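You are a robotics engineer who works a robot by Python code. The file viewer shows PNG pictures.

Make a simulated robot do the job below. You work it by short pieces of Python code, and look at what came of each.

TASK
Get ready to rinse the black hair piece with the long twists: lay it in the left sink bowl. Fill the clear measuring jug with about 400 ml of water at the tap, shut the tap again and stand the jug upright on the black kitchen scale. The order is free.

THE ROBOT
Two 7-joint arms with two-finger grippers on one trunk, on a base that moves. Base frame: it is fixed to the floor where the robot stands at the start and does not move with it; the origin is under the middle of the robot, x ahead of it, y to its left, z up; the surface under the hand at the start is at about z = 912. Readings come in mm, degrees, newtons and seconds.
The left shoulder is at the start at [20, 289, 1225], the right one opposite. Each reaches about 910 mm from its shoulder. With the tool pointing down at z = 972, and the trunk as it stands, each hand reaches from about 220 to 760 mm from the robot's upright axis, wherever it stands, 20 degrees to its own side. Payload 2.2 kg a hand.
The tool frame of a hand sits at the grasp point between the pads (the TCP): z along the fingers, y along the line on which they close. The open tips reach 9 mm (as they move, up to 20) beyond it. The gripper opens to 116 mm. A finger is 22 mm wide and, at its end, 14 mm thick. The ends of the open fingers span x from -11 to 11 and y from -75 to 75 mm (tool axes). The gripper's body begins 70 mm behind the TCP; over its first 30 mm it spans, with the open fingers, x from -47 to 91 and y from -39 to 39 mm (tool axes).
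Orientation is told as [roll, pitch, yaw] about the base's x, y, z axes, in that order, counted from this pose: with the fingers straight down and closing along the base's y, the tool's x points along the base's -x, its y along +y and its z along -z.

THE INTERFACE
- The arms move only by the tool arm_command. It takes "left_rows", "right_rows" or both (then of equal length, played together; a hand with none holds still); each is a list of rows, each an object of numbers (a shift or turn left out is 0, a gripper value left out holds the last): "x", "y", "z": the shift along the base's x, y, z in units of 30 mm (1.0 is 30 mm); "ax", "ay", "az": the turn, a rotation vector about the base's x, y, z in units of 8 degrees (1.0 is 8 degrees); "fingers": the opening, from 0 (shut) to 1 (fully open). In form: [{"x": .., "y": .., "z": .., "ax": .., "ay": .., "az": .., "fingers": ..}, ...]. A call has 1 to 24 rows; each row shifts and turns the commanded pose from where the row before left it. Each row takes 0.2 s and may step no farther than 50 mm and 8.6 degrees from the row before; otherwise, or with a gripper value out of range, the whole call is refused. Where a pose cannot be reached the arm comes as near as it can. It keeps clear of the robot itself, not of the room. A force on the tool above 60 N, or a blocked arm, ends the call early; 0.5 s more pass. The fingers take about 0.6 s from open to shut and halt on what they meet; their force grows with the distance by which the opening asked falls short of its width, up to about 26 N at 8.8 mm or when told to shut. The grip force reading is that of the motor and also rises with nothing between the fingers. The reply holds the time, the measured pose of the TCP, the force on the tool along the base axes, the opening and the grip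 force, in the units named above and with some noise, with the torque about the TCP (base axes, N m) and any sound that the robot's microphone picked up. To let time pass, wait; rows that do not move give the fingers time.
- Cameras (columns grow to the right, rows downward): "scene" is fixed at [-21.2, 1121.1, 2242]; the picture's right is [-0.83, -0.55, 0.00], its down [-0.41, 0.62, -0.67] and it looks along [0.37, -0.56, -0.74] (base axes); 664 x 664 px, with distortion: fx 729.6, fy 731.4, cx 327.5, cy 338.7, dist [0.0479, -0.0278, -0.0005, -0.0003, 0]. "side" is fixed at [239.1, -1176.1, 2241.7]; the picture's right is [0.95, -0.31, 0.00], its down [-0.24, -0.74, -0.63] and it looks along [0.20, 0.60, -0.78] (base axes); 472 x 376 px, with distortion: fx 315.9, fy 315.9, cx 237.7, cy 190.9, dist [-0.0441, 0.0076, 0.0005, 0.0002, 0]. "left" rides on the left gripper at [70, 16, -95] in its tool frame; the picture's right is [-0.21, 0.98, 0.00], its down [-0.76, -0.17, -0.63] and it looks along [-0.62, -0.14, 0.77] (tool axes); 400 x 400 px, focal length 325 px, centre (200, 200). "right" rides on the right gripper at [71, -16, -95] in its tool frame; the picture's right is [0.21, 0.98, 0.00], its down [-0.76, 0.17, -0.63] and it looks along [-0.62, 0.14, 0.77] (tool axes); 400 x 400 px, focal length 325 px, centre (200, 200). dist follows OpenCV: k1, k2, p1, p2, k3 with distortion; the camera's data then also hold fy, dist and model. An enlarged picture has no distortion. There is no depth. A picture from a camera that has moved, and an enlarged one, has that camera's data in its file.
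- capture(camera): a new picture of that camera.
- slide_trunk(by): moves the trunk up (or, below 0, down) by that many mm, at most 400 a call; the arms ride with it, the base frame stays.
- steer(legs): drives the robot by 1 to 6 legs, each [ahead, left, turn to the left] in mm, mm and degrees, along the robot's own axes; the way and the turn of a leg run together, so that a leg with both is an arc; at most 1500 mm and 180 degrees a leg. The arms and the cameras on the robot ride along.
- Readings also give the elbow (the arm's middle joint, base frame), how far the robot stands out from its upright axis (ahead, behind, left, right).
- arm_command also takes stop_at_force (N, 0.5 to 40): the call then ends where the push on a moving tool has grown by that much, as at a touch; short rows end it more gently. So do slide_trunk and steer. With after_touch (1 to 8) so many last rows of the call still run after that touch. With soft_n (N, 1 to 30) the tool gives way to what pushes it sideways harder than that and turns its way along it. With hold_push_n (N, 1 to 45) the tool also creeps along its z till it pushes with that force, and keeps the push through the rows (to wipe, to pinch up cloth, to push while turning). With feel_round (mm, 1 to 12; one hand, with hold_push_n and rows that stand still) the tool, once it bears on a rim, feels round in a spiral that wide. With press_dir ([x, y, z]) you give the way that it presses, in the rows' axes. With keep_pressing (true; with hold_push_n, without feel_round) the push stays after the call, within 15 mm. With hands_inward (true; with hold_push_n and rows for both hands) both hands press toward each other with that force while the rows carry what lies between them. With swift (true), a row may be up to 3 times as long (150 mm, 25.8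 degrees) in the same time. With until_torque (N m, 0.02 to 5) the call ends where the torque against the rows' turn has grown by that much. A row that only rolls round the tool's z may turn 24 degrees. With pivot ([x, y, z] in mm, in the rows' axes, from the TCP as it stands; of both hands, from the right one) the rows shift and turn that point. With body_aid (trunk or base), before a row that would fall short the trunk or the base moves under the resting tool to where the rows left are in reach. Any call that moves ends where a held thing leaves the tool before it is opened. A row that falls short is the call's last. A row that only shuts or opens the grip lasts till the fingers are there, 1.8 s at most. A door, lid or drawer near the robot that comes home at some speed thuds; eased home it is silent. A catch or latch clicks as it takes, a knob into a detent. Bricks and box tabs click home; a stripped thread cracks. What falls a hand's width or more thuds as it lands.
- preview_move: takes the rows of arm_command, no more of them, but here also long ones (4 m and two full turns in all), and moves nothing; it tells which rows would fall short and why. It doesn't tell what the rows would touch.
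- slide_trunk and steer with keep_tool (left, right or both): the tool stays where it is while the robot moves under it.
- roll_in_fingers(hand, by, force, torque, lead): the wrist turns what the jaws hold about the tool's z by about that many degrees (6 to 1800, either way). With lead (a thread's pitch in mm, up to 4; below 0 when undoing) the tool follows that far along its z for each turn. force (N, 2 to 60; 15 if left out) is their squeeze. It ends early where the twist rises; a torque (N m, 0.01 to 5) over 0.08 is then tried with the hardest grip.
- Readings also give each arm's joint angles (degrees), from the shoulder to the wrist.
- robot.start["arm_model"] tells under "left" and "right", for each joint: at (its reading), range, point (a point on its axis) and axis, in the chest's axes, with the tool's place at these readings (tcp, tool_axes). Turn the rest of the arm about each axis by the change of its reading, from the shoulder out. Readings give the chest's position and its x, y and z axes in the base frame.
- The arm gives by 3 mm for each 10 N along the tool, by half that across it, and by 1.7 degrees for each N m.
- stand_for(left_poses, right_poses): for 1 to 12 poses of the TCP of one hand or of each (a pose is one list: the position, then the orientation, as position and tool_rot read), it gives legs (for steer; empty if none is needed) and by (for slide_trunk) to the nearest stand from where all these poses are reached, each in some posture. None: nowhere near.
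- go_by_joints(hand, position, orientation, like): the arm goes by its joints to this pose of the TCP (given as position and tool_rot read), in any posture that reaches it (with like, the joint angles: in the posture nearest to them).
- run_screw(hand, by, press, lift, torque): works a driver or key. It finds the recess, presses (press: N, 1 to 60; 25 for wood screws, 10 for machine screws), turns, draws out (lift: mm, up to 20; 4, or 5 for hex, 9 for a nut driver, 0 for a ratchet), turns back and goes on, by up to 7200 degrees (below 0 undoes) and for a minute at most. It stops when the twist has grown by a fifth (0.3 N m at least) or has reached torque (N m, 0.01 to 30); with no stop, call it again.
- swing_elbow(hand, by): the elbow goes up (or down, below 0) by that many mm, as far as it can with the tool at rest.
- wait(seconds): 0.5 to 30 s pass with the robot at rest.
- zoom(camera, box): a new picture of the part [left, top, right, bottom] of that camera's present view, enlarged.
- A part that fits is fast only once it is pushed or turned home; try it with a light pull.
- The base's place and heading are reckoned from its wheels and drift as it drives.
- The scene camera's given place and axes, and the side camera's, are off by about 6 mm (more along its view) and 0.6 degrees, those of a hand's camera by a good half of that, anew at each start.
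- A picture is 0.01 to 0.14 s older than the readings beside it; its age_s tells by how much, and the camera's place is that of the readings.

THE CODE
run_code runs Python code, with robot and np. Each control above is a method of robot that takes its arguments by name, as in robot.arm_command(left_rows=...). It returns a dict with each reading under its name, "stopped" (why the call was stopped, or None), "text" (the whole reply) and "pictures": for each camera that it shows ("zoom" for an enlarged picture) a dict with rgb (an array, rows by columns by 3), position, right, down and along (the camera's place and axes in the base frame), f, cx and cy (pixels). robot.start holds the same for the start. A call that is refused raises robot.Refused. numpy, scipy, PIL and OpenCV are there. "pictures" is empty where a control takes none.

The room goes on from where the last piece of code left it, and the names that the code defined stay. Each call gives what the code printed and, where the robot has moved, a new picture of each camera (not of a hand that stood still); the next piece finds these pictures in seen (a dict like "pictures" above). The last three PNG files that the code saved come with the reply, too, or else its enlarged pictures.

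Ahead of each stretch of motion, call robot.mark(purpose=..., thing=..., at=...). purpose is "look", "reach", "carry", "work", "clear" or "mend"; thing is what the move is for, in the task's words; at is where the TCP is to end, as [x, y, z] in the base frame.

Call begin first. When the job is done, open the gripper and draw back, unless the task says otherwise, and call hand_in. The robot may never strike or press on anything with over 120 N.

Request:
begin()

```text
The code runs in /workdir/runs/start0.
clock: 0.0
left_position: [487.1, 237.8, 1293.9]
left_tool_rot: [0.0, 0.0, 0.0]
left_ft_force: [-0.3, -1.1, -0.1]
left_ft_torque: [0.0, 0.0, -0.03]
left_grip_width: 114.3
left_gripper_force: 0.1
left_joint angles: [159.0, 14.4, 25.1, 89.2, -21.9, -77.5, 24.7]
left_elbow: [173.7, 366.1, 1549.2]
right_position: [454.1, -133.6, 1220.7]
right_tool_rot: [0.0, 0.0, 0.1]
right_ft_force: [0.0, 0.5, -0.9]
right_ft_torque: [-0.03, 0.05, 0.01]
right_grip_width: 114.4
right_gripper_force: 0.1
right_joint angles: [158.4, 3.4, 28.3, 99.5, -14.6, -63.3, 32.3]
right_elbow: [181.4, -297.2, 1551.8]
trunk travel left (down, up): [-369.0, 121.0]
robot x, y, heading: [-2.7, 1.0, 0.1]
stands out: [539.0, 274.0, 442.0, 361.0]
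chest position: [3.2, 0.4, 1224.5]
chest axes: [[1.0, 0.0, -0.0036], [0.0, 1.0, -0.0007], [0.0036, 0.0007, 1.0]]
at 0 s; pictures: scene, right, left, side
```

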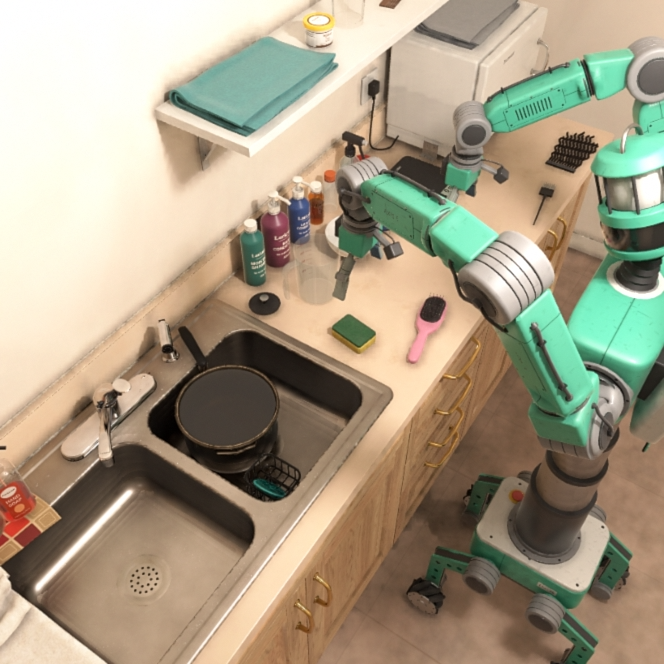

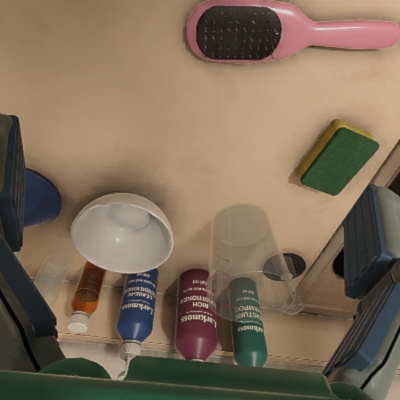

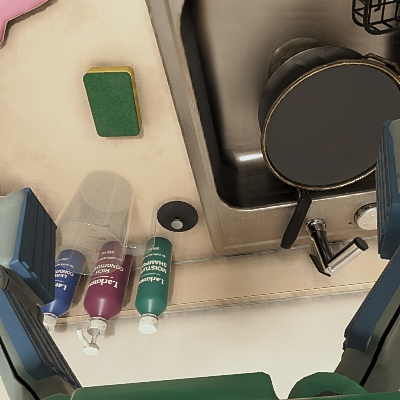

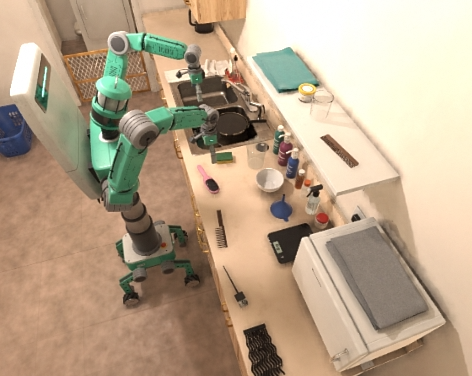

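```python
import json, cv2
from PIL import Image
print(robot.start.keys())
print(robot.start['arm_model'])
for k,p in robot.start['pictures'].items():
    print(k,{a:(b if a!='rgb' else b.shape) for a,b in p.items()})
def Z(cam,box,name):
    r=robot.zoom(camera=cam,box=box)
    p=r['pictures']['zoom']
    Image.fromarray(p['rgb']).save(name+'.png')
    print(name,{a:(b if a!='rgb' else b.shape) for a,b in p.items()})
    return p
z1=Z('scene',[40,310,220,490],'z1')
z2=Z('scene',[230,160,400,330],'z2')
z3=Z('scene',[510,100,630,220],'z3')
```

```text
dict_keys(['stopped', 'text', 'clock', 'left_position', 'left_tool_rot', 'left_ft_force', 'left_ft_torque', 'left_grip_width', 'left_gripper_force', 'left_joint angles', 'left_elbow', 'right_position', 'right_tool_rot', 'right_ft_force', 'right_ft_torque', 'right_grip_width', 'right_gripper_force', 'right_joint angles', 'right_elbow', 'trunk travel left (down, up)', 'robot x, y, heading', 'stands out', 'chest position', 'chest axes', 'pictures', 'arm_model'])
{'left': {'at': [159.01, 14.44, 25.09, 89.23, -21.87, -77.52, 24.66], 'range': [[-66.0, 170.0], [-23.0, 147.0], [-147.0, 147.0], [2.0, 144.0], [-164.0, 164.0], [-115.0, 115.0], [-172.0, 172.0]], 'point': [[15.6, 214.8, 1.2], [15.6, 287.7, 1.3], [53.2, 314.9, 100.2], [168.4, 365.5, 323.9], [274.3, 329.6, 329.7], [477.4, 236.6, 281.6], [477.7, 236.7, 226.6]], 'axis': [[0.0, -1.0, -0.0007], [-0.9349, -0.0002, 0.3548], [-0.3436, -0.2488, -0.9056], [0.3163, 0.8773, -0.361], [-0.8888, 0.4071, 0.2106], [-0.4171, -0.9088, -0.0034], [-0.0066, -0.0007, 1.0]], 'slides': [False, False, False, False, False, False, False], 'tcp': [478.7, 236.8, 74.0], 'tool_axes': [[-1.0, -0.0001, -0.0066], [-0.0001, 1.0, 0.0007], [0.0066, 0.0007, -1.0]]}, 'right': {'at': [158.42, 3.44, 28.32, 99.53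, -14.56, -63.32, 32.25], 'range': [[-66.0, 170.0], [-23.0, 147.0], [-147.0, 147.0], [2.0, 144.0], [-164.0, 164.0], [-115.0, 115.0], [-172.0, 172.0]], 'point': [[15.6, -216.5, 0.9], [15.6, -289.4, 0.9], [55.4, -296.0, 102.4], [174.1, -296.7, 330.0], [271.1, -244.8, 309.4], [444.4, -135.8, 208.0], [444.8, -135.7, 153.0]], 'axis': [[0.0, -1.0, -0.0007], [0.9312, 0.0003, -0.3646], [0.3639, -0.0607, 0.9295], [-0.4224, 0.8786, 0.2227], [0.7584, 0.4772, -0.4439], [0.5337, -0.8457, 0.0027], [0.0062, 0.0007, -1.0]], 'slides': [False, False, False, False, False, False, False], 'tcp': [445.7, -135.6, 0.4], 'tool_axes': [[-1.0, 0.0, -0.0062], [0.0, 1.0, 0.0007], [0.0062, 0.0007, -1.0]]}}
scene {'position': array([ -21.2, 1121.1, 2242. ]), 'right': array([-0.8337, -0.5522,  0.    ]), 'down': array([-0.4079,  0.6159, -0.6741]), 'along': array([ 0.3722, -0.562 , -0.7387]), 'f': 729.6, 'cx': 327.5, 'cy': 338.7, 'fy': 731.4, 'dist': array([ 0.0479, -0.0278, -0.0005, -0.0003,  0.    ]), 'model': 'radial', 'age_s': 0.031, 'rgb': (664, 664, 3)}
right {'position': array([ 383.3, -149.5, 1315.4]), 'right': array([-2.148e-01,  9.767e-01,  7.000e-04]), 'down': array([0.7563, 0.1659, 0.6329]), 'along': array([ 0.6181,  0.1364, -0.7742]), 'f': 324.7, 'cx': 200.0, 'cy': 200.0, 'age_s': 0.018, 'rgb': (400, 400, 3)}
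left {'position': array([ 417.8,  254. , 1388.8]), 'right': array([2.134e-01, 9.769e-01, 1.000e-04]), 'down': array([ 0.7568, -0.1654,  0.6324]), 'along': array([ 0.6179, -0.1349, -0.7747]), 'f': 324.7, 'cx': 200.0, 'cy': 200.0, 'age_s': 0.045, 'rgb': (400, 400, 3)}
side {'position': array([  239.1, -1176.1,  2241.7]), 'right': array([ 0.9495, -0.3138,  0.    ]), 'down': array([-0.2441, -0.7386, -0.6284]), 'along': array([ 0.1972,  0.5967, -0.7779]), 'f': 315.9, 'cx': 237.7, 'cy': 190.9, 'fy': 315.9, 'dist': array([-0.0441,  0.0076,  0.0005,  0.0002,  0.    ]), 'model': 'radial', 'age_s': 0.049, 'rgb': (376, 472, 3)}
z1 {'position': array([ -21.2, 1121.1, 2242. ]), 'right': array([-0.8337, -0.5522,  0.    ]), 'down': array([-0.4079,  0.6159, -0.6741]), 'along': array([ 0.3722, -0.562 , -0.7387]), 'f': 2704.4, 'cx': 1059.7, 'cy': 105.8, 'age_s': 0.031, 'rgb': (664, 664, 3)}
z2 {'position': array([ -21.2, 1121.1, 2242. ]), 'right': array([-0.8337, -0.5522,  0.    ]), 'down': array([-0.4079,  0.6159, -0.6741]), 'along': array([ 0.3722, -0.562 , -0.7387]), 'f': 2850.9, 'cx': 380.7, 'cy': 695.9, 'age_s': 0.031, 'rgb': (664, 664, 3)}
z3 {'position': array([ -21.2, 1121.1, 2242. ]), 'right': array([-0.8337, -0.5522,  0.    ]), 'down': array([-0.4079,  0.6159, -0.6741]), 'along': array([ 0.3722, -0.562 , -0.7387]), 'f': 4074.1, 'cx': -1011.9, 'cy': 1319.4, 'age_s': 0.031, 'rgb': (664, 664, 3)}
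at 0 s; pictures: z1.png, z2.png, z3.png
```

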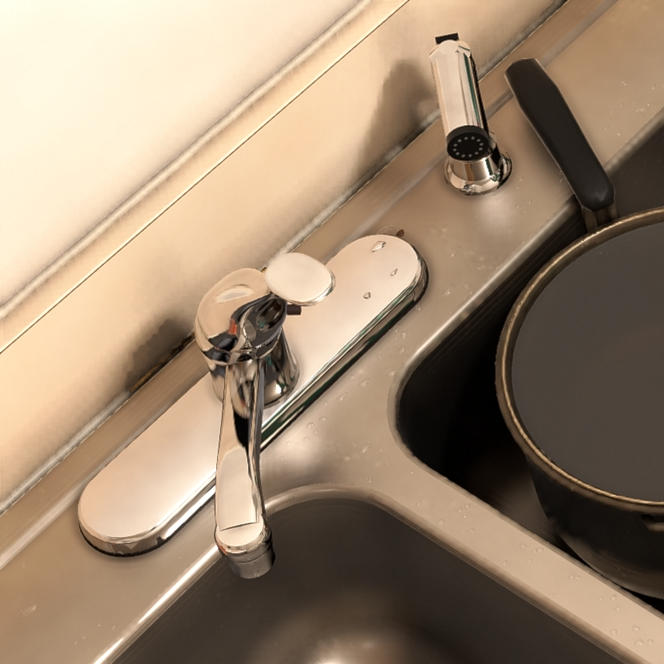

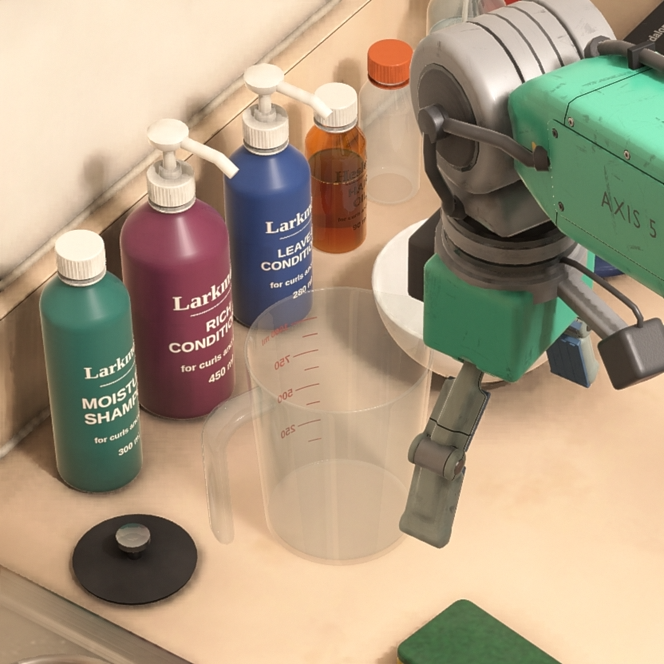

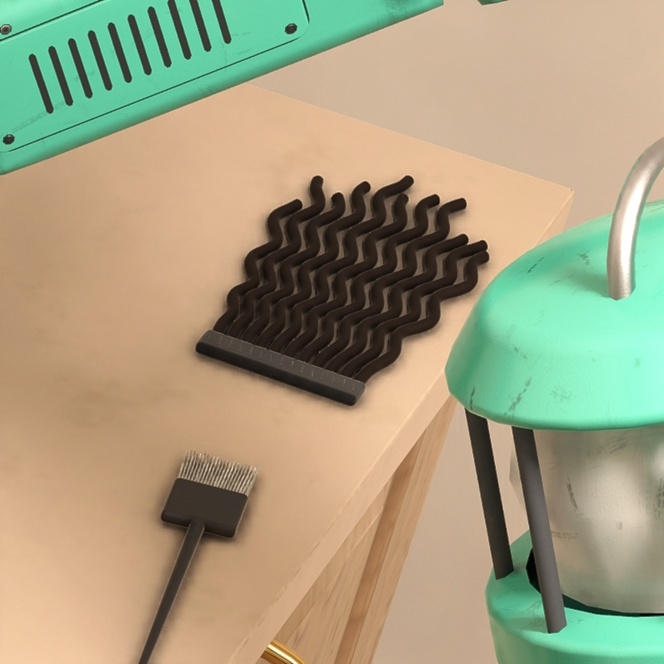

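```python
s1=Z('side',[200,260,320,376],'s1')
s2=Z('side',[230,120,370,260],'s2')
s3=Z('side',[190,60,290,160],'s3')
```

```text
s1 {'position': array([  239.1, -1176.1,  2241.7]), 'right': array([ 0.9495, -0.3138,  0.    ]), 'down': array([-0.2441, -0.7386, -0.6284]), 'along': array([ 0.1972,  0.5967, -0.7779]), 'f': 999.7, 'cx': 164.1, 'cy': -219.3, 'age_s': 0.049, 'rgb': (376, 472, 3)}
s2 {'position': array([  239.1, -1176.1,  2241.7]), 'right': array([ 0.9495, -0.3138,  0.    ]), 'down': array([-0.2441, -0.7386, -0.6284]), 'along': array([ 0.1972,  0.5967, -0.7779]), 'f': 841.4, 'cx': 68.3, 'cy': 190.7, 'age_s': 0.049, 'rgb': (376, 472, 3)}
s3 {'position': array([  239.1, -1176.1,  2241.7]), 'right': array([ 0.9495, -0.3138,  0.    ]), 'down': array([-0.2441, -0.7386, -0.6284]), 'along': array([ 0.1972,  0.5967, -0.7779]), 'f': 1174.7, 'cx': 227.4, 'cy': 491.3, 'age_s': 0.049, 'rgb': (376, 472, 3)}
at 0 s; pictures: s1.png, s2.png, s3.png
```

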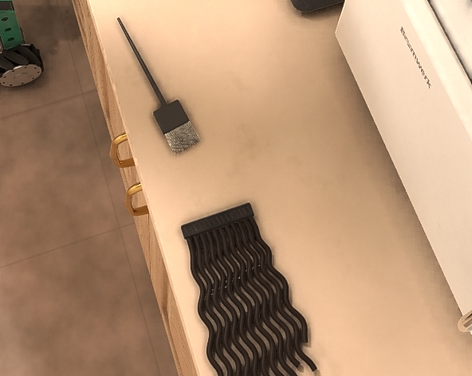

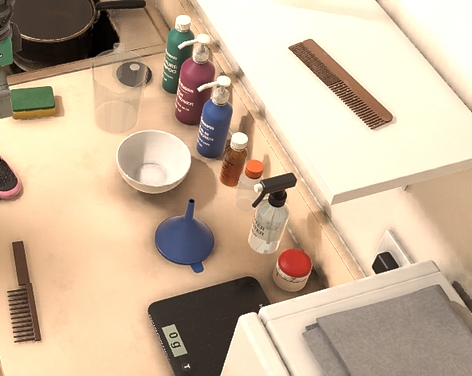

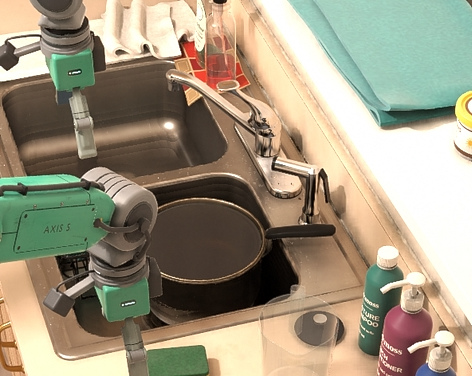

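```python
from scipy.spatial.transform import Rotation as Rot
np.set_printoptions(precision=1,suppress=True,linewidth=150)
def ray(p,u,v):
    fy=p.get('fy',p['f'])
    if 'dist' in p and p['dist'] is not None:
        K=np.array([[p['f'],0,p['cx']],[0,fy,p['cy']],[0,0,1]])
        x,y=cv2.undistortPoints(np.array([[[u,v]]],float),K,np.array(p['dist']))[0,0]
    else:
        x=(u-p['cx'])/p['f'];y=(v-p['cy'])/fy
    d=x*np.array(p['right'])+y*np.array(p['down'])+np.array(p['along'])
    return np.array(p['position'],float),d/np.linalg.norm(d)
def onz(p,u,v,z=912):
    o,d=ray(p,u,v);return o+d*(z-o[2])/d[2]
def proj(p,P):
    P=np.atleast_2d(np.array(P,float))-np.array(p['position'])
    c=np.stack([P@np.array(p['right']),P@np.array(p['down']),P@np.array(p['along'])],1)
    fy=p.get('fy',p['f'])
    K=np.array([[p['f'],0,p['cx']],[0,fy,p['cy']],[0,0,1]])
    d=np.array(p['dist']) if 'dist' in p else np.zeros(5)
    return cv2.projectPoints(c,np.zeros(3),np.zeros(3),K,d)[0][:,0]
def tri(*obs):
    A=np.zeros((3,3));b=np.zeros(3);R=[]
    for p,u,v in obs:
        o,d=ray(p,u,v);M=np.eye(3)-np.outer(d,d);A+=M;b+=M@o;R.append((M,o))
    X=np.linalg.solve(A,b)
    return X,[round(float(np.linalg.norm(M@(X-o))),1) for M,o in R]
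S0=robot.start['pictures']
print('hair band scene',onz(z3,205,330,922),onz(z3,196,345,922),onz(z3,366,381,922),onz(z3,356,397,922))
print('hair band side',onz(s1,251,203,922),onz(s1,254,213,922),onz(s1,181,226,922),onz(s1,185,237,922))
print('hair ends',onz(z3,318,178,918),onz(z3,408,178,918),onz(z3,485,243,918))
print('stopper',tri((z2,133,537),(s3,320,318),(S0['left'],177,223)))
print('green cap',tri((z2,79,243),(s3,389,252)))
print('sponge corner',onz(S0['scene'],348,315,940),onz(S0['left'],97,135,940),onz(S0['right'],301,182,940))
print('jug base',onz(z2,335,510),onz(s2,117,117),onz(S0['left'],108,193),onz(S0['right'],241,227))
print('spout tip',tri((z1,252,565),(s3,174,88)))
print('lever end',tri((z1,298,277),(s3,227,85)))
print('sprayer base',tri((z1,477,175),(s3,310,218)))
sc=S0['scene'];sd=S0['side']
print('left bowl',[onz(sc,*q) for q in [(135,440),(255,520),(5,565),(160,662),(200,478)]])
print('drain',onz(sc,144,580,740),onz(sc,144,580,770))
print('counter edge',onz(sc,480,315),onz(sc,215,662),onz(z3,573,190),onz(s1,200,376))
print('scale',[onz(s2,*q,930) for q in [(148,305),(257,275),(165,374)]],[onz(sd,*q,930) for q in [(267,234),(307,223),(279,263)]])
```

```text
hair band scene [ 489.  -891.1  922. ] [ 487.6 -874.5  922. ] [ 395.5 -893.9  922. ] [ 394.6 -876.3  922. ]
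hair band side [ 462.5 -850.5  922. ] [ 461.7 -862.9  922. ] [ 369.5 -848.7  922. ] [ 370.  -862.5  922. ]
hair ends [  494.9 -1081.7   918. ] [  450.6 -1111.1   918. ] [  388.9 -1069.7   918. ]
stopper (array([827.9, 116.7, 944.7]), [13.6, 5.4, 9.1])
green cap (array([ 904.5,   51.7, 1114.5]), [9.2, 9.2])
sponge corner [636.3  35.9 940. ] [616.3  49.  940. ] [619.6  50.5 940. ]
jug base [767.8 -14.7 912. ] [742.3   7.1 912. ] [745.1   7.2 912. ] [748.9   3.4 912. ]
spout tip (array([ 760.9,  703.5, 1022.8]), [5.7, 5.7])
lever end (array([ 825.3,  581. , 1090.9]), [7.8, 7.8])
sprayer base (array([912.3, 379.9, 928.6]), [5.8, 5.8])
left bowl [array([834.3, 590.3, 912. ]), array([498.8, 599.4, 912. ]), array([839.6, 935.1, 912. ]), array([471.6, 906.5, 912. ]), array([653.9, 585.8, 912. ])]
drain [678.  773.1 740. ] [664. 780. 770.]
counter edge [ 371.1 -172.1  912. ] [391.4 854.  912. ] [  366.7 -1162.7   912. ] [  338.3 -1008.    912. ]
scale [array([ 625. , -467.1,  930. ]), array([ 840.8, -470.5,  930. ]), array([ 602.1, -602.9,  930. ])] [array([ 621.8, -467.3,  930. ]), array([ 832.9, -471.1,  930. ]), array([ 617.4, -626. ,  930. ])]
at 0 s; pictures: none, as the robot has not moved
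```

```python
l1=Z('left',[30,150,230,350],'l1')
l2=Z('left',[200,120,400,320],'l2')
r1=Z('right',[170,180,350,360],'r1')
for n,p in (('l1',l1),('l2',l2),('r1',r1)):
    Image.fromarray(p['rgb']).resize((800,800),Image.LANCZOS).save(n+'.png')
```

```text
l1 {'position': array([ 417.8,  254. , 1388.8]), 'right': array([0.2, 1. , 0. ]), 'down': array([ 0.8, -0.2,  0.6]), 'along': array([ 0.6, -0.1, -0.8]), 'f': 649.4, 'cx': 340.0, 'cy': 100.0, 'age_s': 0.045, 'rgb': (400, 400, 3)}
l2 {'position': array([ 417.8,  254. , 1388.8]), 'right': array([0.2, 1. , 0. ]), 'down': array([ 0.8, -0.2,  0.6]), 'along': array([ 0.6, -0.1, -0.8]), 'f': 649.4, 'cx': 0.0, 'cy': 160.0, 'age_s': 0.045, 'rgb': (400, 400, 3)}
r1 {'position': array([ 383.3, -149.5, 1315.4]), 'right': array([-0.2,  1. ,  0. ]), 'down': array([0.8, 0.2, 0.6]), 'along': array([ 0.6,  0.1, -0.8]), 'f': 721.6, 'cx': 66.7, 'cy': 44.4, 'age_s': 0.018, 'rgb': (400, 400, 3)}
at 0 s; pictures: l1.png, l2.png, r1.png
```

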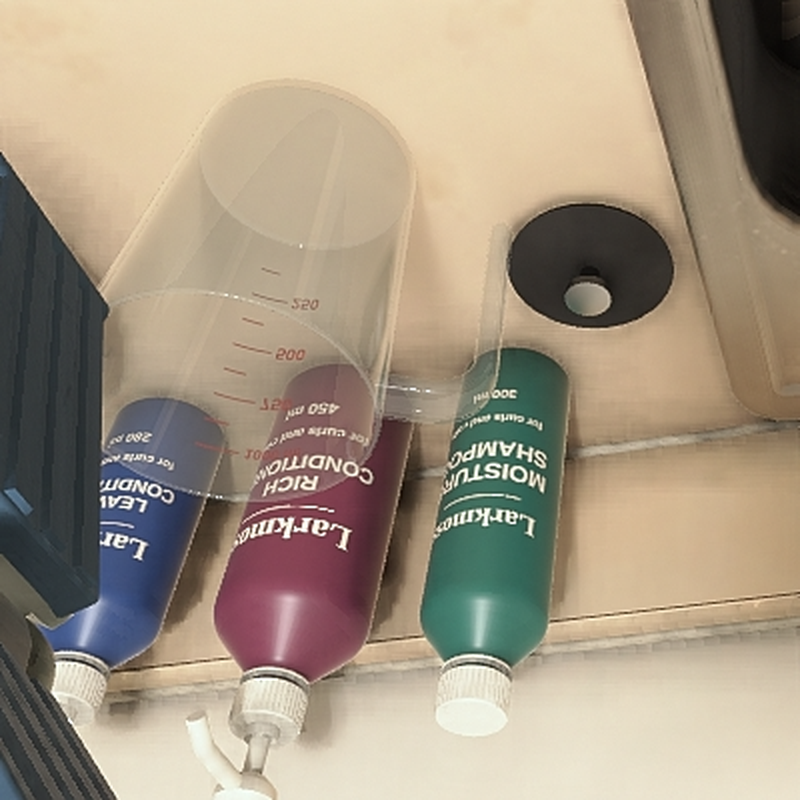

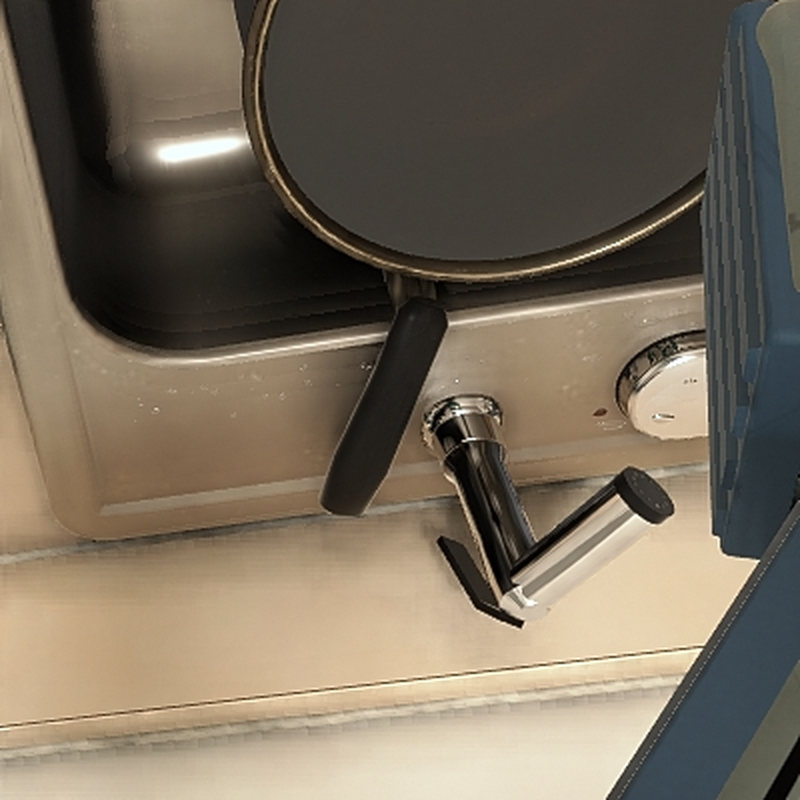

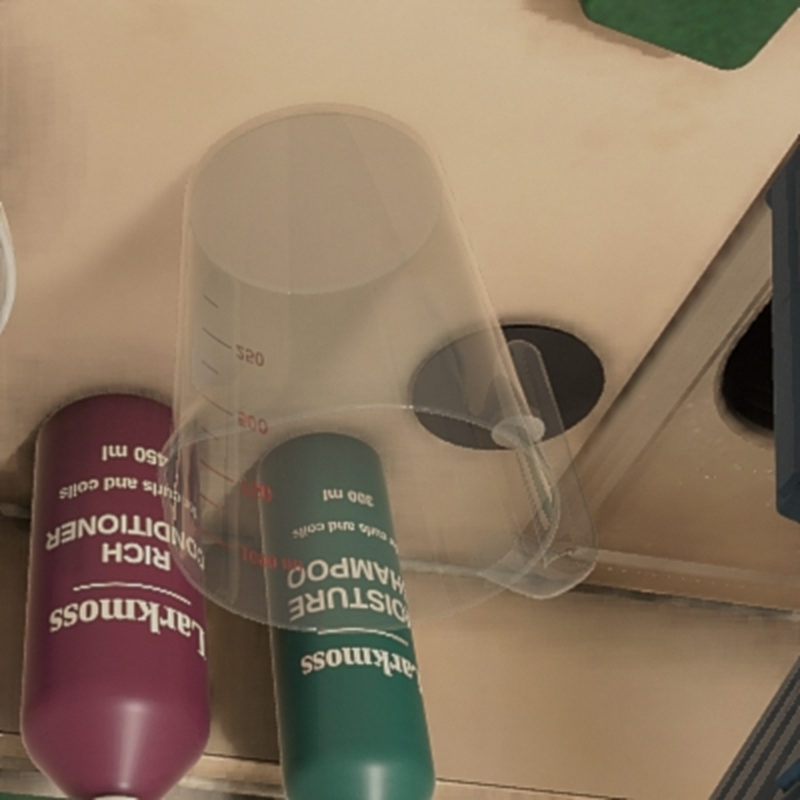

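```python
def Z(cam,box,name,sc=None):
    r=robot.zoom(camera=cam,box=[int(b) for b in box])
    p=dict(r['pictures']['zoom']);p['cam']=cam
    if sc is None: sc={'scene':1,'side':2,'left':2,'right':2}[cam]
    p=up(p,sc)
    Image.fromarray(p['rgb']).save(name+'.png')
    return p
def up(p,sc):
    p=dict(p)
    if sc!=1:
        p['rgb']=cv2.resize(p['rgb'],None,fx=sc,fy=sc,interpolation=cv2.INTER_CUBIC)
        for k in ('f','fy','cx','cy'):
            if k in p: p[k]=p[k]*sc
    return p
for p in (z1,z2,z3,sc): p['cam']='scene'
for p in (s1,s2,s3,sd): p['cam']='side'
l1=up(l1,2);l2=up(l2,2);r1=up(r1,2)
for p in (l1,l2,S0['left']): p['cam']='left'
for p in (r1,S0['right']): p['cam']='right'
s4=Z('side',[232,118,310,180],'s4')
s5=Z('side',[205,68,283,130],'s5')
z4=Z('scene',[320,270,460,410],'z4')
```

```text
at 0 s; pictures: s4.png, s5.png, z4.png
```

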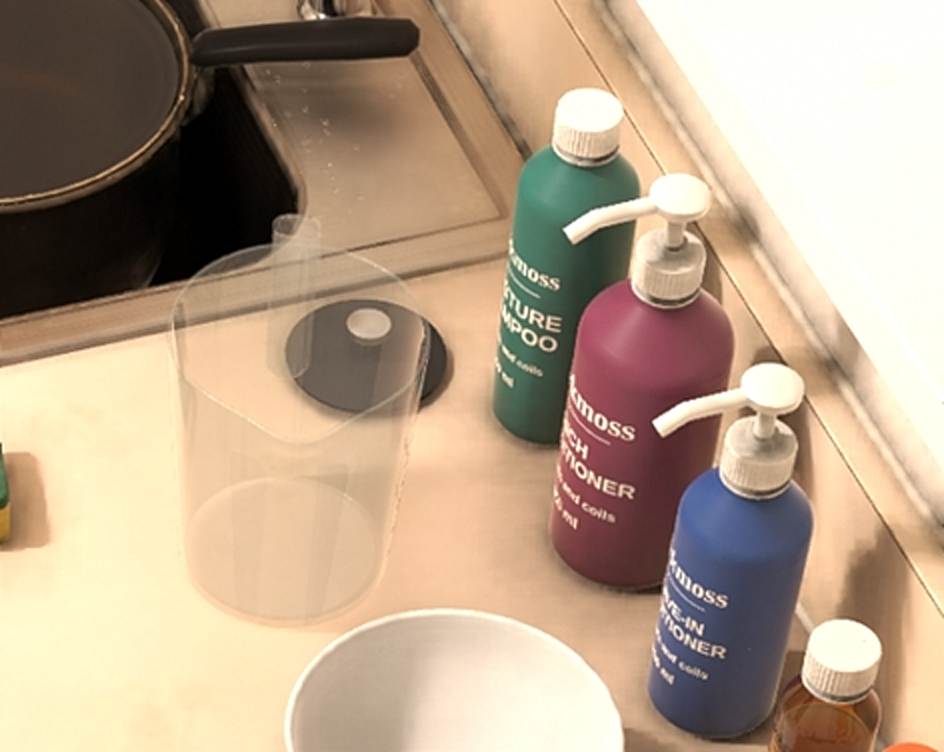

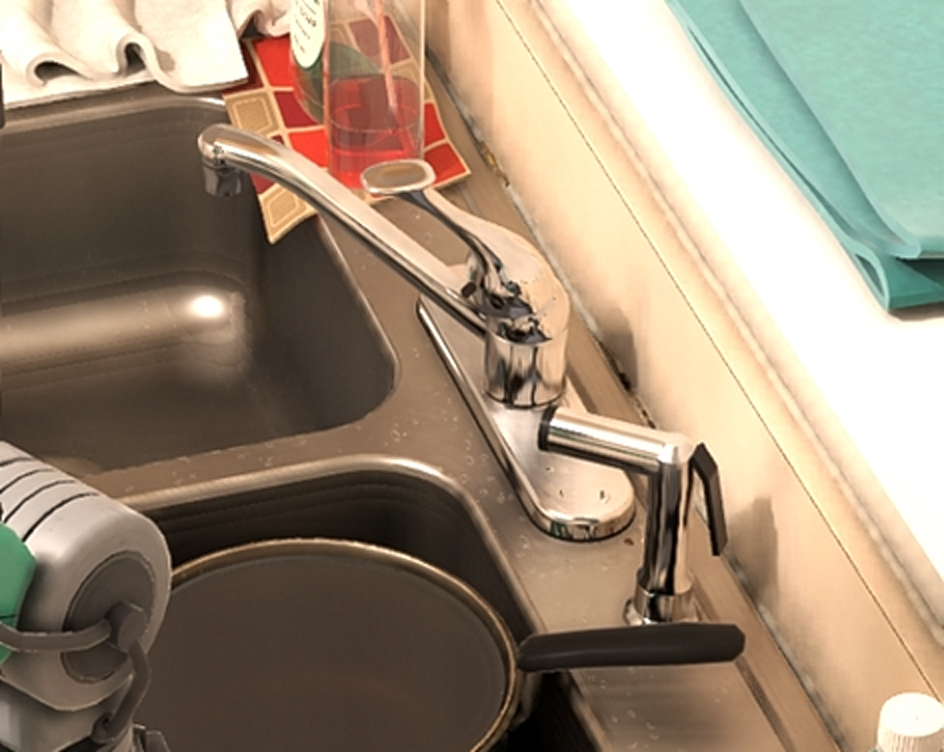

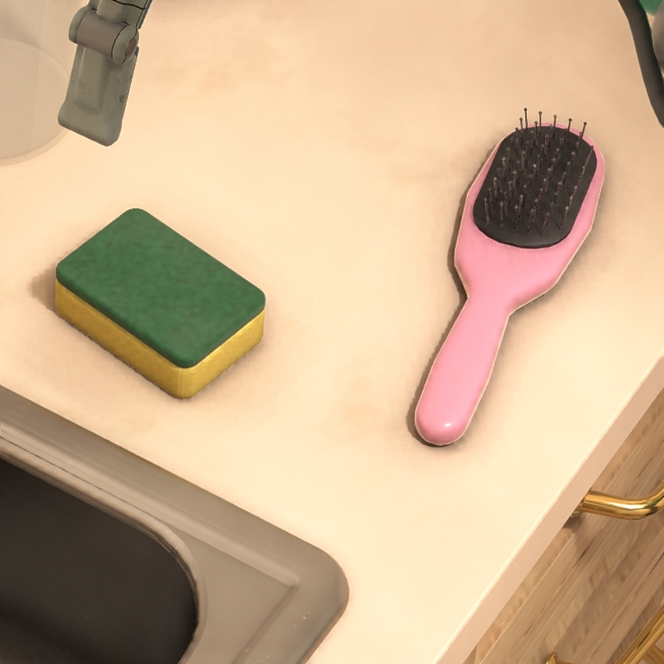

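```python
l3=Z('left',[40,30,200,190],'l3')
r2=Z('right',[180,0,400,220],'r2')
s6=Z('side',[180,140,258,202],'s6')
```

```text
at 0 s; pictures: l3.png, r2.png, s6.png
```

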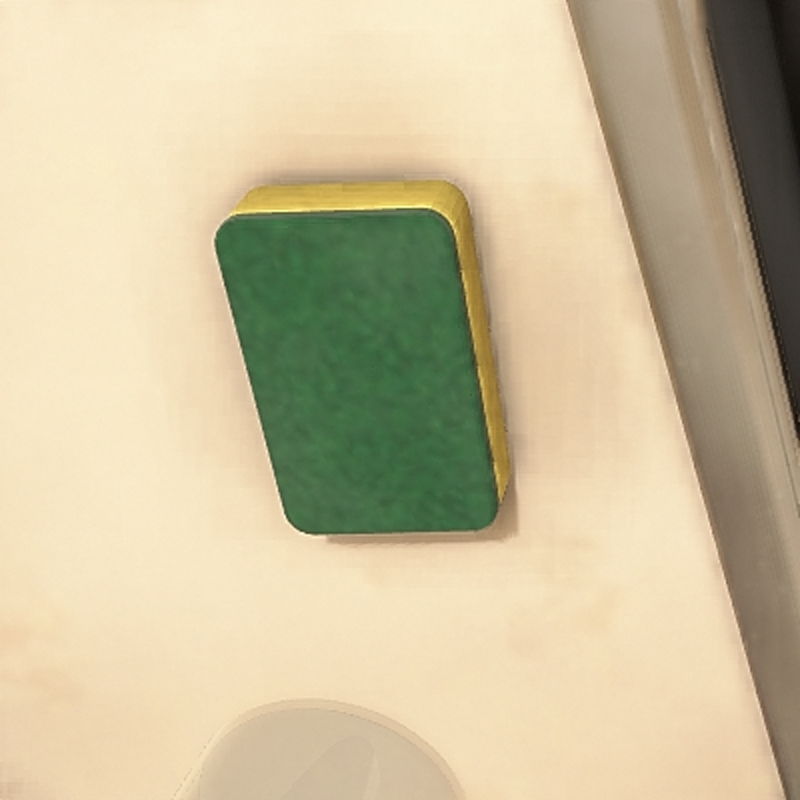

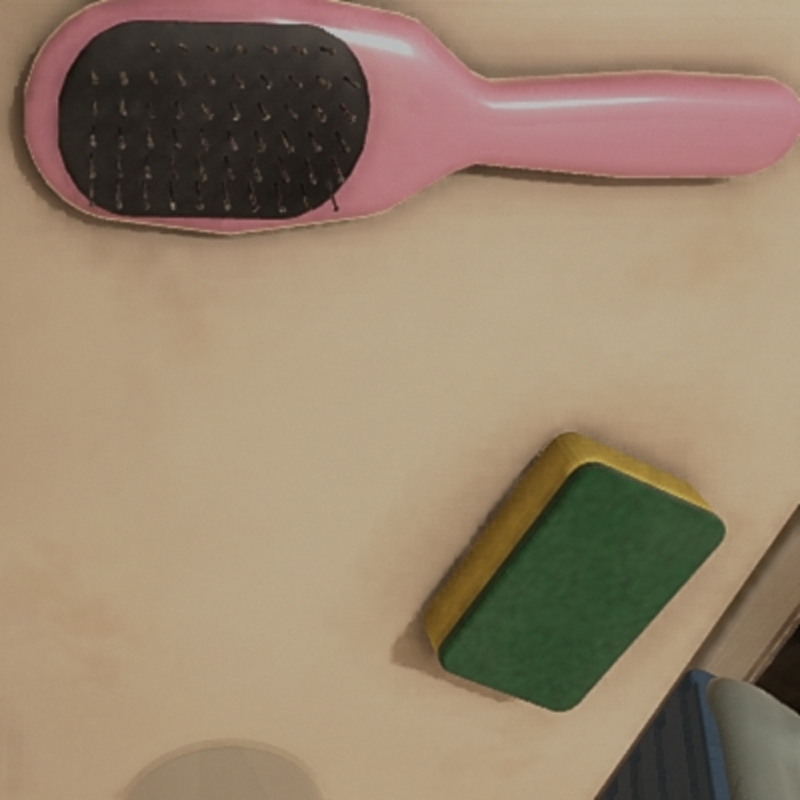

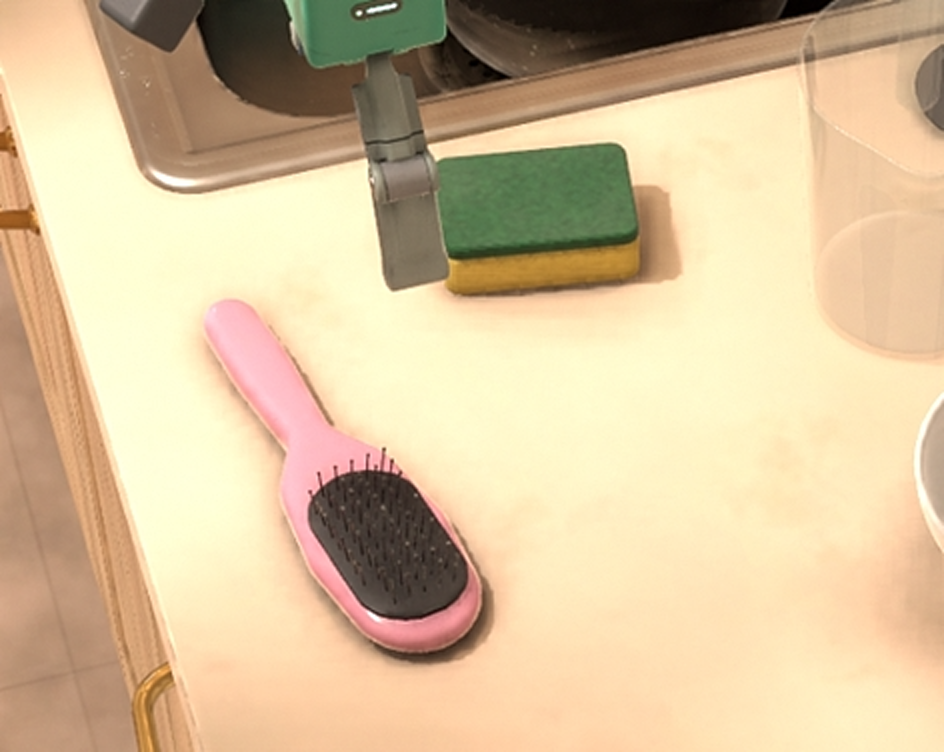

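```python
from scipy.optimize import least_squares
CAMS=['scene','side','left','right']
corr={c:np.zeros(6) for c in CAMS}
def fix(p,cr=None):
    cr=(cr or corr)[p['cam']]
    q=dict(p)
    M=np.stack([p['right'],p['down'],p['along']],1).astype(float)
    q['position']=np.array(p['position'])+M@cr[3:]
    M2=M@Rot.from_rotvec(np.radians(cr[:3])).as_matrix()
    q['right'],q['down'],q['along']=M2.T
    return q
feats={
'knob':([(z2,133,537),(s4,369,323),(l1,588,298),(r1,517,432)],None),
'stopper':([(z2,134,559),(s4,366,355),(l1,592,265),(r1,508,386)],914),
'gcap':([(z2,79,244),(s4,590,108),(l1,471,718)],None),
'pump1':([(z2,167,130),(s4,681,192)],None),
'pump1tip':([(z2,234,174),(s4,570,238),(l1,195,717)],None),
'pump2':([(z2,263,75),(s4,772,384)],None),
'ocap':([(z2,337,95),(s4,843,643),(S0['right'],78,328)],None),
'spA':([(z4,135,209),(l3,296,529),(r2,443,665),(s6,634,237)],None),
'spB':([(z4,57,272),(l3,492,524),(r2,567,710),(s6,622,146)],None),
'spC':([(z4,185,364),(l3,447,217),(r2,722,523)],None),
'spD':([(z4,264,297),(l3,222,223),(r2,589,465)],None),
'speck':([(z1,400,233),(l2,600,412),(s5,629,541)],914),
'spray':([(z1,468,147),(l2,647,493)],None),
'lever':([(z1,299,276),(s5,398,175)],None),
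'hairA':([(z3,201,338),(s1,252.5,208)],None),
'hairB':([(z3,361,389),(s1,183,231.5)],None),
'tintA':([(z3,178,478),(s1,190,120)],None),
'tintB':([(z3,249,495),(s1,164.5,134)],None),
'brush':([(z4,535,187),(r2,213,120),(s6,388,544)],None),
}
def BA(feats):
    global corr
    names=list(feats)
    X0=[tri(*feats[n][0])[0] for n in names]
    def res(x):
        cr={c:x[6*i:6*i+6] for i,c in enumerate(CAMS)}
        r=[]
        for c in CAMS:
            s=1 if c in('scene','side') else .55
            r+=list(cr[c]/(s*np.array([.45,.45,.45,4.5,4.5,8])))
        for j,n in enumerate(names):
            X=x[24+3*j:27+3*j]
            for p,u,v in feats[n][0]:
                q=fix(p,cr);d=np.linalg.norm(X-q['position'])
                r+=list((proj(q,X)[0]-[u,v])*d/q['f']/0.9)
            if feats[n][1]: r.append((X[2]-feats[n][1])/2)
        return np.array(r)
    s=least_squares(res,np.concatenate([np.zeros(24)]+X0),loss='soft_l1')
    corr={c:s.x[6*i:6*i+6] for i,c in enumerate(CAMS)}
    for c in CAMS: print(c,np.round(corr[c],2).tolist())
    for j,n in enumerate(names): print(n,T(*feats[n][0]))
def T(*obs): return tri(*[(fix(p),u,v) for p,u,v in obs])
def OZ(p,u,v,z=912): return onz(fix(p),u,v,z)
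BA(feats)
```

```text
scene [-0.59, 0.2, 0.13, 0.07, -1.16, -4.32]
side [-0.08, 0.11, -0.04, 0.9, -1.22, -1.89]
left [-0.18, -0.2, -0.05, -1.04, -0.7, 2.49]
right [0.02, 0.13, 0.01, 0.89, -0.36, 2.64]
knob (array([829.3, 116. , 937.1]), [0.9, 0.5, 0.4, 1.3])
stopper (array([829.2, 116.4, 914.7]), [1.0, 0.7, 1.0, 0.7])
gcap (array([ 903.1,   55.1, 1103.1]), [0.3, 0.1, 0.4])
pump1 (array([ 902.5,  -40.2, 1131.5]), [0.1, 0.1])
pump1tip (array([ 850.9,  -40.1, 1119. ]), [0.3, 0.1, 0.3])
pump2 (array([ 901.2, -144.5, 1111. ]), [0.3, 0.3])
ocap (array([ 903.8, -233.9, 1039.1]), [0.5, 0.4, 0.6])
spA (array([617.6,  50.7, 942.1]), [0.4, 0.9, 1.5, 1.9])
spB (array([628.9, 109.7, 941.9]), [1.6, 1.0, 0.4, 0.5])
spC (array([540.7, 126.2, 938.9]), [0.4, 0.5, 0.3])
spD (array([529.3,  67.1, 941.1]), [0.8, 0.6, 0.3])
speck (array([919.2, 447.3, 914.3]), [0.3, 0.4, 0.1])
spray (array([ 858.8,  426.8, 1018. ]), [1.1, 1.1])
lever (array([ 826.9,  584.6, 1081.1]), [0.0, 0.0])
hairA (array([ 466.3, -858. ,  916.2]), [0.1, 0.1])
hairB (array([ 373.4, -857.4,  918.7]), [0.3, 0.3])
tintA (array([ 427.4, -727.4,  917.9]), [0.5, 0.5])
tintB (array([ 389.5, -734.4,  917.8]), [0.0, 0.0])
brush (array([455.5, -89. , 929.7]), [0.2, 0.5, 0.4])
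at 0 s; pictures: none, as the robot has not moved
```

```python
def circfit(obs,x0,fixz=None):
    def res(x):
        z=fixz if fixz else x[3]
        return [np.linalg.norm(OZ(p,u,v,z)[:2]-x[:2])-x[2] for p,u,v in obs]
    s=least_squares(res,x0);return s.x,np.round(s.fun,1)
rim=[(l1,*q) for q in [(180,290),(260,303),(330,340),(375,400),(350,465),(270,500),(200,495)]]+[(r1,*q) for q in [(380,406),(470,420),(557,500),(520,575),(340,630),(250,615),(260,418)]]+[(s4,*q) for q in [(171,325),(220,262),(350,253),(420,330),(400,385)]]+[(z2,*q) for q in [(245,350),(280,302),(340,287),(280,402),(340,414),(400,398)]]
print('rim',circfit(rim,[745,5,55,1070]))
base=[(l1,*q) for q in [(290,79),(360,98),(410,150),(230,97)]]+[(r1,*q) for q in [(320,102),(400,120),(220,138)]]+[(s4,*q) for q in [(280,624),(350,607),(205,593)]]+[(z2,*q) for q in [(335,566),(285,547),(385,553)]]
print('base',circfit(base,[745,5,45],912))
inb=[(l1,*q) for q in [(300,86),(200,150),(302,246),(410,190)]]+[(r1,*q) for q in [(320,112),(188,205),(300,293),(440,195)]]+[(s4,*q) for q in [(280,478),(192,545),(280,611),(378,545)]]
print('inner base',circfit(inb,[745,5,45,915]))
print('handle bottom',T((l1,503,228),(r1,520,345),(z2,224,538)))
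print('handle elbow',T((l1,480,395),(r1,578,565),(z2,214,432),(s4,297,220)))
print('handle root',T((l1,378,398),(r1,505,565),(z2,255,400)))
print('lip',T((s4,304,441),(r1,160,465)))
for n,a,b in [('125',(262,268),(204,295)),('250',(253,293),(203,328)),('375',(243,318),(202,361)),('500',(233,343),(201,394)),('750',(214,392),(200,459)),('1000',(195,444),(198,524))]:
    print(n,T((l1,*a),(r1,*b)))
print('spout tip bottom',T((z1,254,568),(s5,223,188)))
print('spout tip top',T((z1,241,535),(s5,219,140)))
print('tap dome top',T((z1,236,295),(s5,522,262)))
print('lever pad',[OZ(z1,*q,1081) for q in [(266,270),(290,252),(333,280),(310,301)]],[OZ(s5,*q,1081) for q in [(362,178),(400,160),(434,175),(395,190)]])
print('left bowl',[OZ(sc,*q,914) for q in [(135,441),(255,520),(5,565),(160,660),(200,480),(60,497)]])
print('left bowl far edge', OZ(s5,100,113,914),OZ(s3,5,95,914),OZ(s3,60,75,914))
print('counter edge',OZ(z4,550,520),OZ(sc,215,662),OZ(z3,573,190),OZ(s6,100,420))
print('shelf corner',T((sc,155,108),(sd,252,57)),T((sc,249,146),(sd,252,57)))
print('scale',[OZ(s2,*q,930) for q in [(148,305),(257,275),(165,374)]],[OZ(sd,*q,930) for q in [(267,234),(307,223),(279,263)]])
print('bowl',circfit([(s4,*q) for q in [(286,720),(350,630),(460,610),(570,650),(622,740)]]+[(S0['right'],*q) for q in [(71,232),(120,192),(173,237),(125,273)]],[740,-150,75,980]))
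s7=Z('side',[255,170,405,290],'s7')
z5=Z('scene',[330,60,510,240],'z5')
z6=Z('scene',[0,400,264,664],'z6')
```

```text
rim (array([ 742.2,    2.9,   58.7, 1056.7]), array([-0.9, -1.1, -1.1, -0.1, -1.9,  1. ,  1.2, -0.9, -1.4, -0.1,  0.5,  0.3,  0.2,  3.9, -1.5, -1. ,  0.7, -2.8, -2.2,  0.6,  0. ,  0.5,  2.9,
        2.1,  1. ]))
base (array([742.7,   4.2,  48.1]), array([ 0.3,  0.2,  0.6, -0.1,  0.6,  0.1,  1.6, -0.6, -0.3, -1.3,  0.5, -0.7, -0.8]))
inner base (array([742.8,   3.6,  46.6, 916.8]), array([ 2.1,  1. , -0.5,  1. ,  1.4,  2.6,  0.6, -0.3, -0.7, -2.5, -3.6, -1. ]))
handle bottom (array([772.9,  91.7, 943.9]), [0.5, 0.8, 1.3])
handle elbow (array([ 776.2,   92.6, 1038.5]), [1.6, 1.5, 0.7, 0.7])
handle root (array([ 764.7,   59.4, 1047. ]), [3.7, 1.4, 3.0])
lip (array([ 719.7,  -66.1, 1060.3]), [0.8, 0.8])
125 (array([781.9, -31.4, 932.3]), [0.4, 0.4])
250 (array([783.1, -32.1, 948.1]), [0.4, 0.4])
375 (array([783.7, -33. , 963.8]), [0.4, 0.4])
500 (array([784.3, -33.9, 978.8]), [0.4, 0.4])
750 (array([ 785.4,  -35.1, 1006.7]), [0.2, 0.2])
1000 (array([ 787.3,  -36.6, 1032.6]), [0.6, 0.6])
spout tip bottom (array([ 760.8,  709.4, 1010.5]), [1.2, 1.2])
spout tip top (array([ 760. ,  709.2, 1042. ]), [0.5, 0.5])
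tap dome top (array([ 899.2,  582.7, 1012.3]), [1.3, 1.3])
lever pad [array([ 845. ,  591.4, 1081. ]), array([ 843.,  575., 1081.]), array([ 809.5,  576.4, 1081. ]), array([ 809.8,  593.9, 1081. ])] [array([ 807.3,  588.2, 1081. ]), array([ 832.6,  598.5, 1081. ]), array([ 845.7,  578.7, 1081. ]), array([ 820.8,  571.5, 1081. ])]
left bowl [array([815.5, 604.2, 914. ]), array([484.6, 611.8, 914. ]), array([825.7, 944.6, 914. ]), array([462. , 914.9, 914. ]), array([635.4, 601.7, 914. ]), array([848.1, 787.2, 914. ])]
left bowl far edge [752.8 963.8 914. ] [477.  942.5 914. ] [597.7 978.4 914. ]
counter edge [349.1  93.4 912. ] [380.1 864.9 912. ] [  343.  -1123.7   912. ] [350.9  41.3 912. ]
shelf corner (array([ 848.3,  278.5, 1474.9]), [74.3, 74.3]) (array([ 766.3,  200.7, 1455.2]), [7.1, 7.1])
scale [array([ 628.5, -469.5,  930. ]), array([ 844.6, -472.9,  930. ]), array([ 605.5, -605.4,  930. ])] [array([ 625.3, -469.8,  930. ]), array([ 836.8, -473.5,  930. ]), array([ 620.8, -628.5,  930. ])]
bowl (array([ 749.2, -184. ,   78.5,  975.2]), array([-4.9,  0.5,  1.6,  0.8, -2.9, -3.6,  8.1, -4. ,  4.5]))
at 0 s; pictures: s7.png, z5.png, z6.png
```

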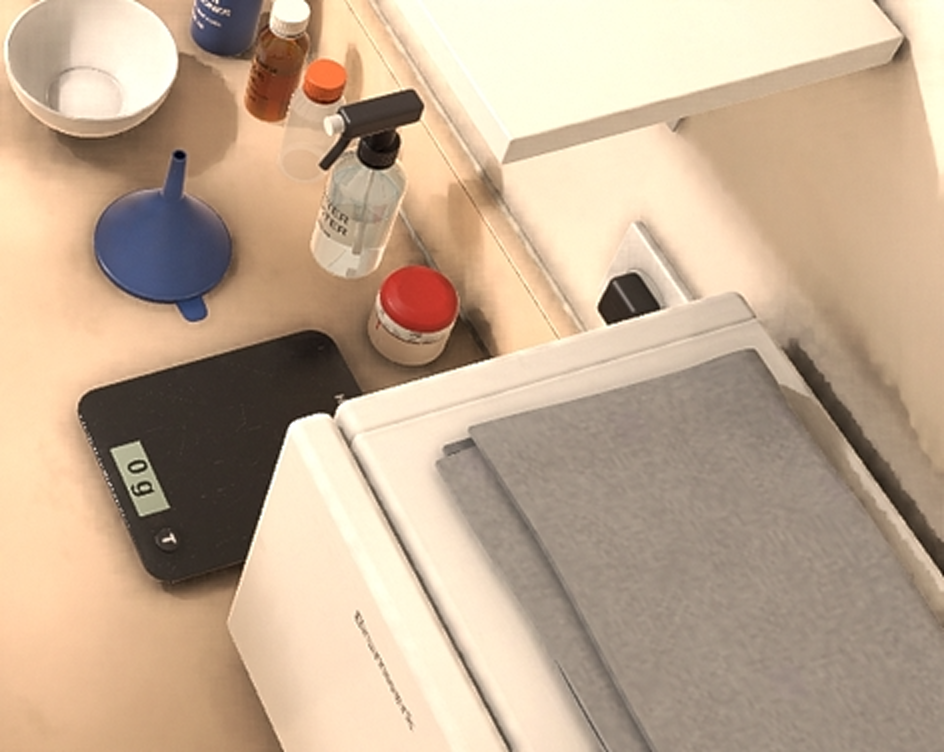

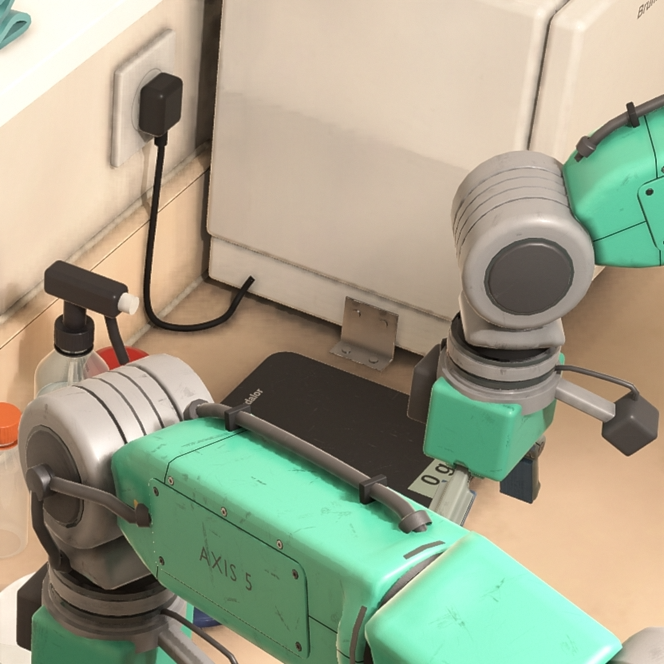

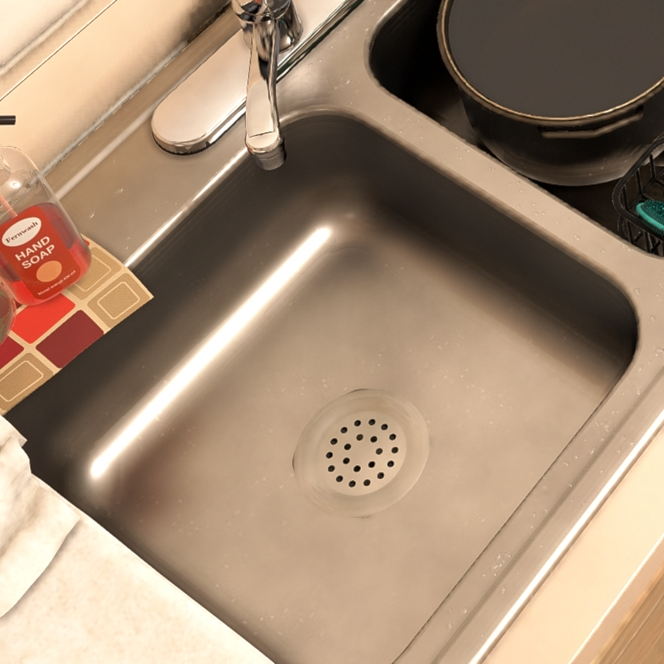

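```python
AM=robot.start['arm_model']
R0=np.diag([-1.,1,-1])
def RPY(r): return Rot.from_euler('xyz',r,degrees=True).as_matrix()@R0
def toRPY(M): return Rot.from_matrix(M@R0.T).as_euler('xyz',degrees=True)
st=robot.start
def fk(h,q,chest=None,CA=None):
    m=AM[h];chest=np.array(st['chest position'] if chest is None else chest,float)
    CA=np.array(st['chest axes']).T if CA is None else CA
    R=np.eye(3);t=np.zeros(3);pts=[]
    for i in range(7):
        p=np.array(m['point'][i]);a=np.array(m['axis'][i]);a=a/np.linalg.norm(a)
        pts.append(R@p+t)
        Ri=Rot.from_rotvec(a*np.radians(q[i]-m['at'][i])).as_matrix()
        t=R@(p-Ri@p)+t;R=R@Ri
    tcp=R@np.array(m['tcp'])+t;M=R@np.array(m['tool_axes']).T
    return chest+CA@tcp,CA@M,[chest+CA@p for p in pts]
print(fk('left',st['left_joint angles']))
def draw(p,lines,name,col=(255,0,0)):
    im=p['rgb'].copy();q=fix(p)
    for L in lines:
        uv=proj(q,L)
        if len(uv)==1: cv2.circle(im,tuple(int(round(a)) for a in uv[0]),3,col,1)
        else: cv2.polylines(im,[np.round(uv*16).astype(np.int32)],False,col,1,cv2.LINE_AA,4)
    Image.fromarray(im).save(name+'.png')
def toolpts(h,pts): return np.array(st[h+'_position'])+np.array(pts,float)@RPY(st[h+'_tool_rot']).T
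def toollines(h):
    L=[[[0,0,0]],[[0,0,20],[0,0,-208]]]
    for z in(-70,-100): L.append([[-47,-39,z],[47,-39,z],[47,39,z],[-47,39,z],[-47,-39,z]])
    for s in(1,-1): L.append([[-11,s*58,9],[11,s*58,9],[11,s*75,9],[-11,s*75,9],[-11,s*58,9]])
    return [toolpts(h,l) for l in L]
z7=Z('scene',[290,150,450,310],'z7');draw(z7,toollines('left'),'z7')
s8=Z('side',[170,100,250,170],'s8');draw(s8,toollines('right'),'s8')
s9=Z('side',[0,0,280,220],'s9')
```

```text
(array([ 482.4,  237.1, 1296.7]), array([[-1., -0.,  0.],
       [-0.,  1.,  0.],
       [-0.,  0., -1.]]), [array([  18.8,  215.2, 1225.5]), array([  18.8,  288.1, 1225.5]), array([  56.8,  315.3, 1324.3]), array([ 172.8,  365.9, 1547.6]), array([ 278.8,  330. , 1553. ]), array([ 481.7,  236.9, 1504.3]), array([ 481.8,  237. , 1449.3])])
at 0 s; pictures: z7.png, s8.png, s9.png
```

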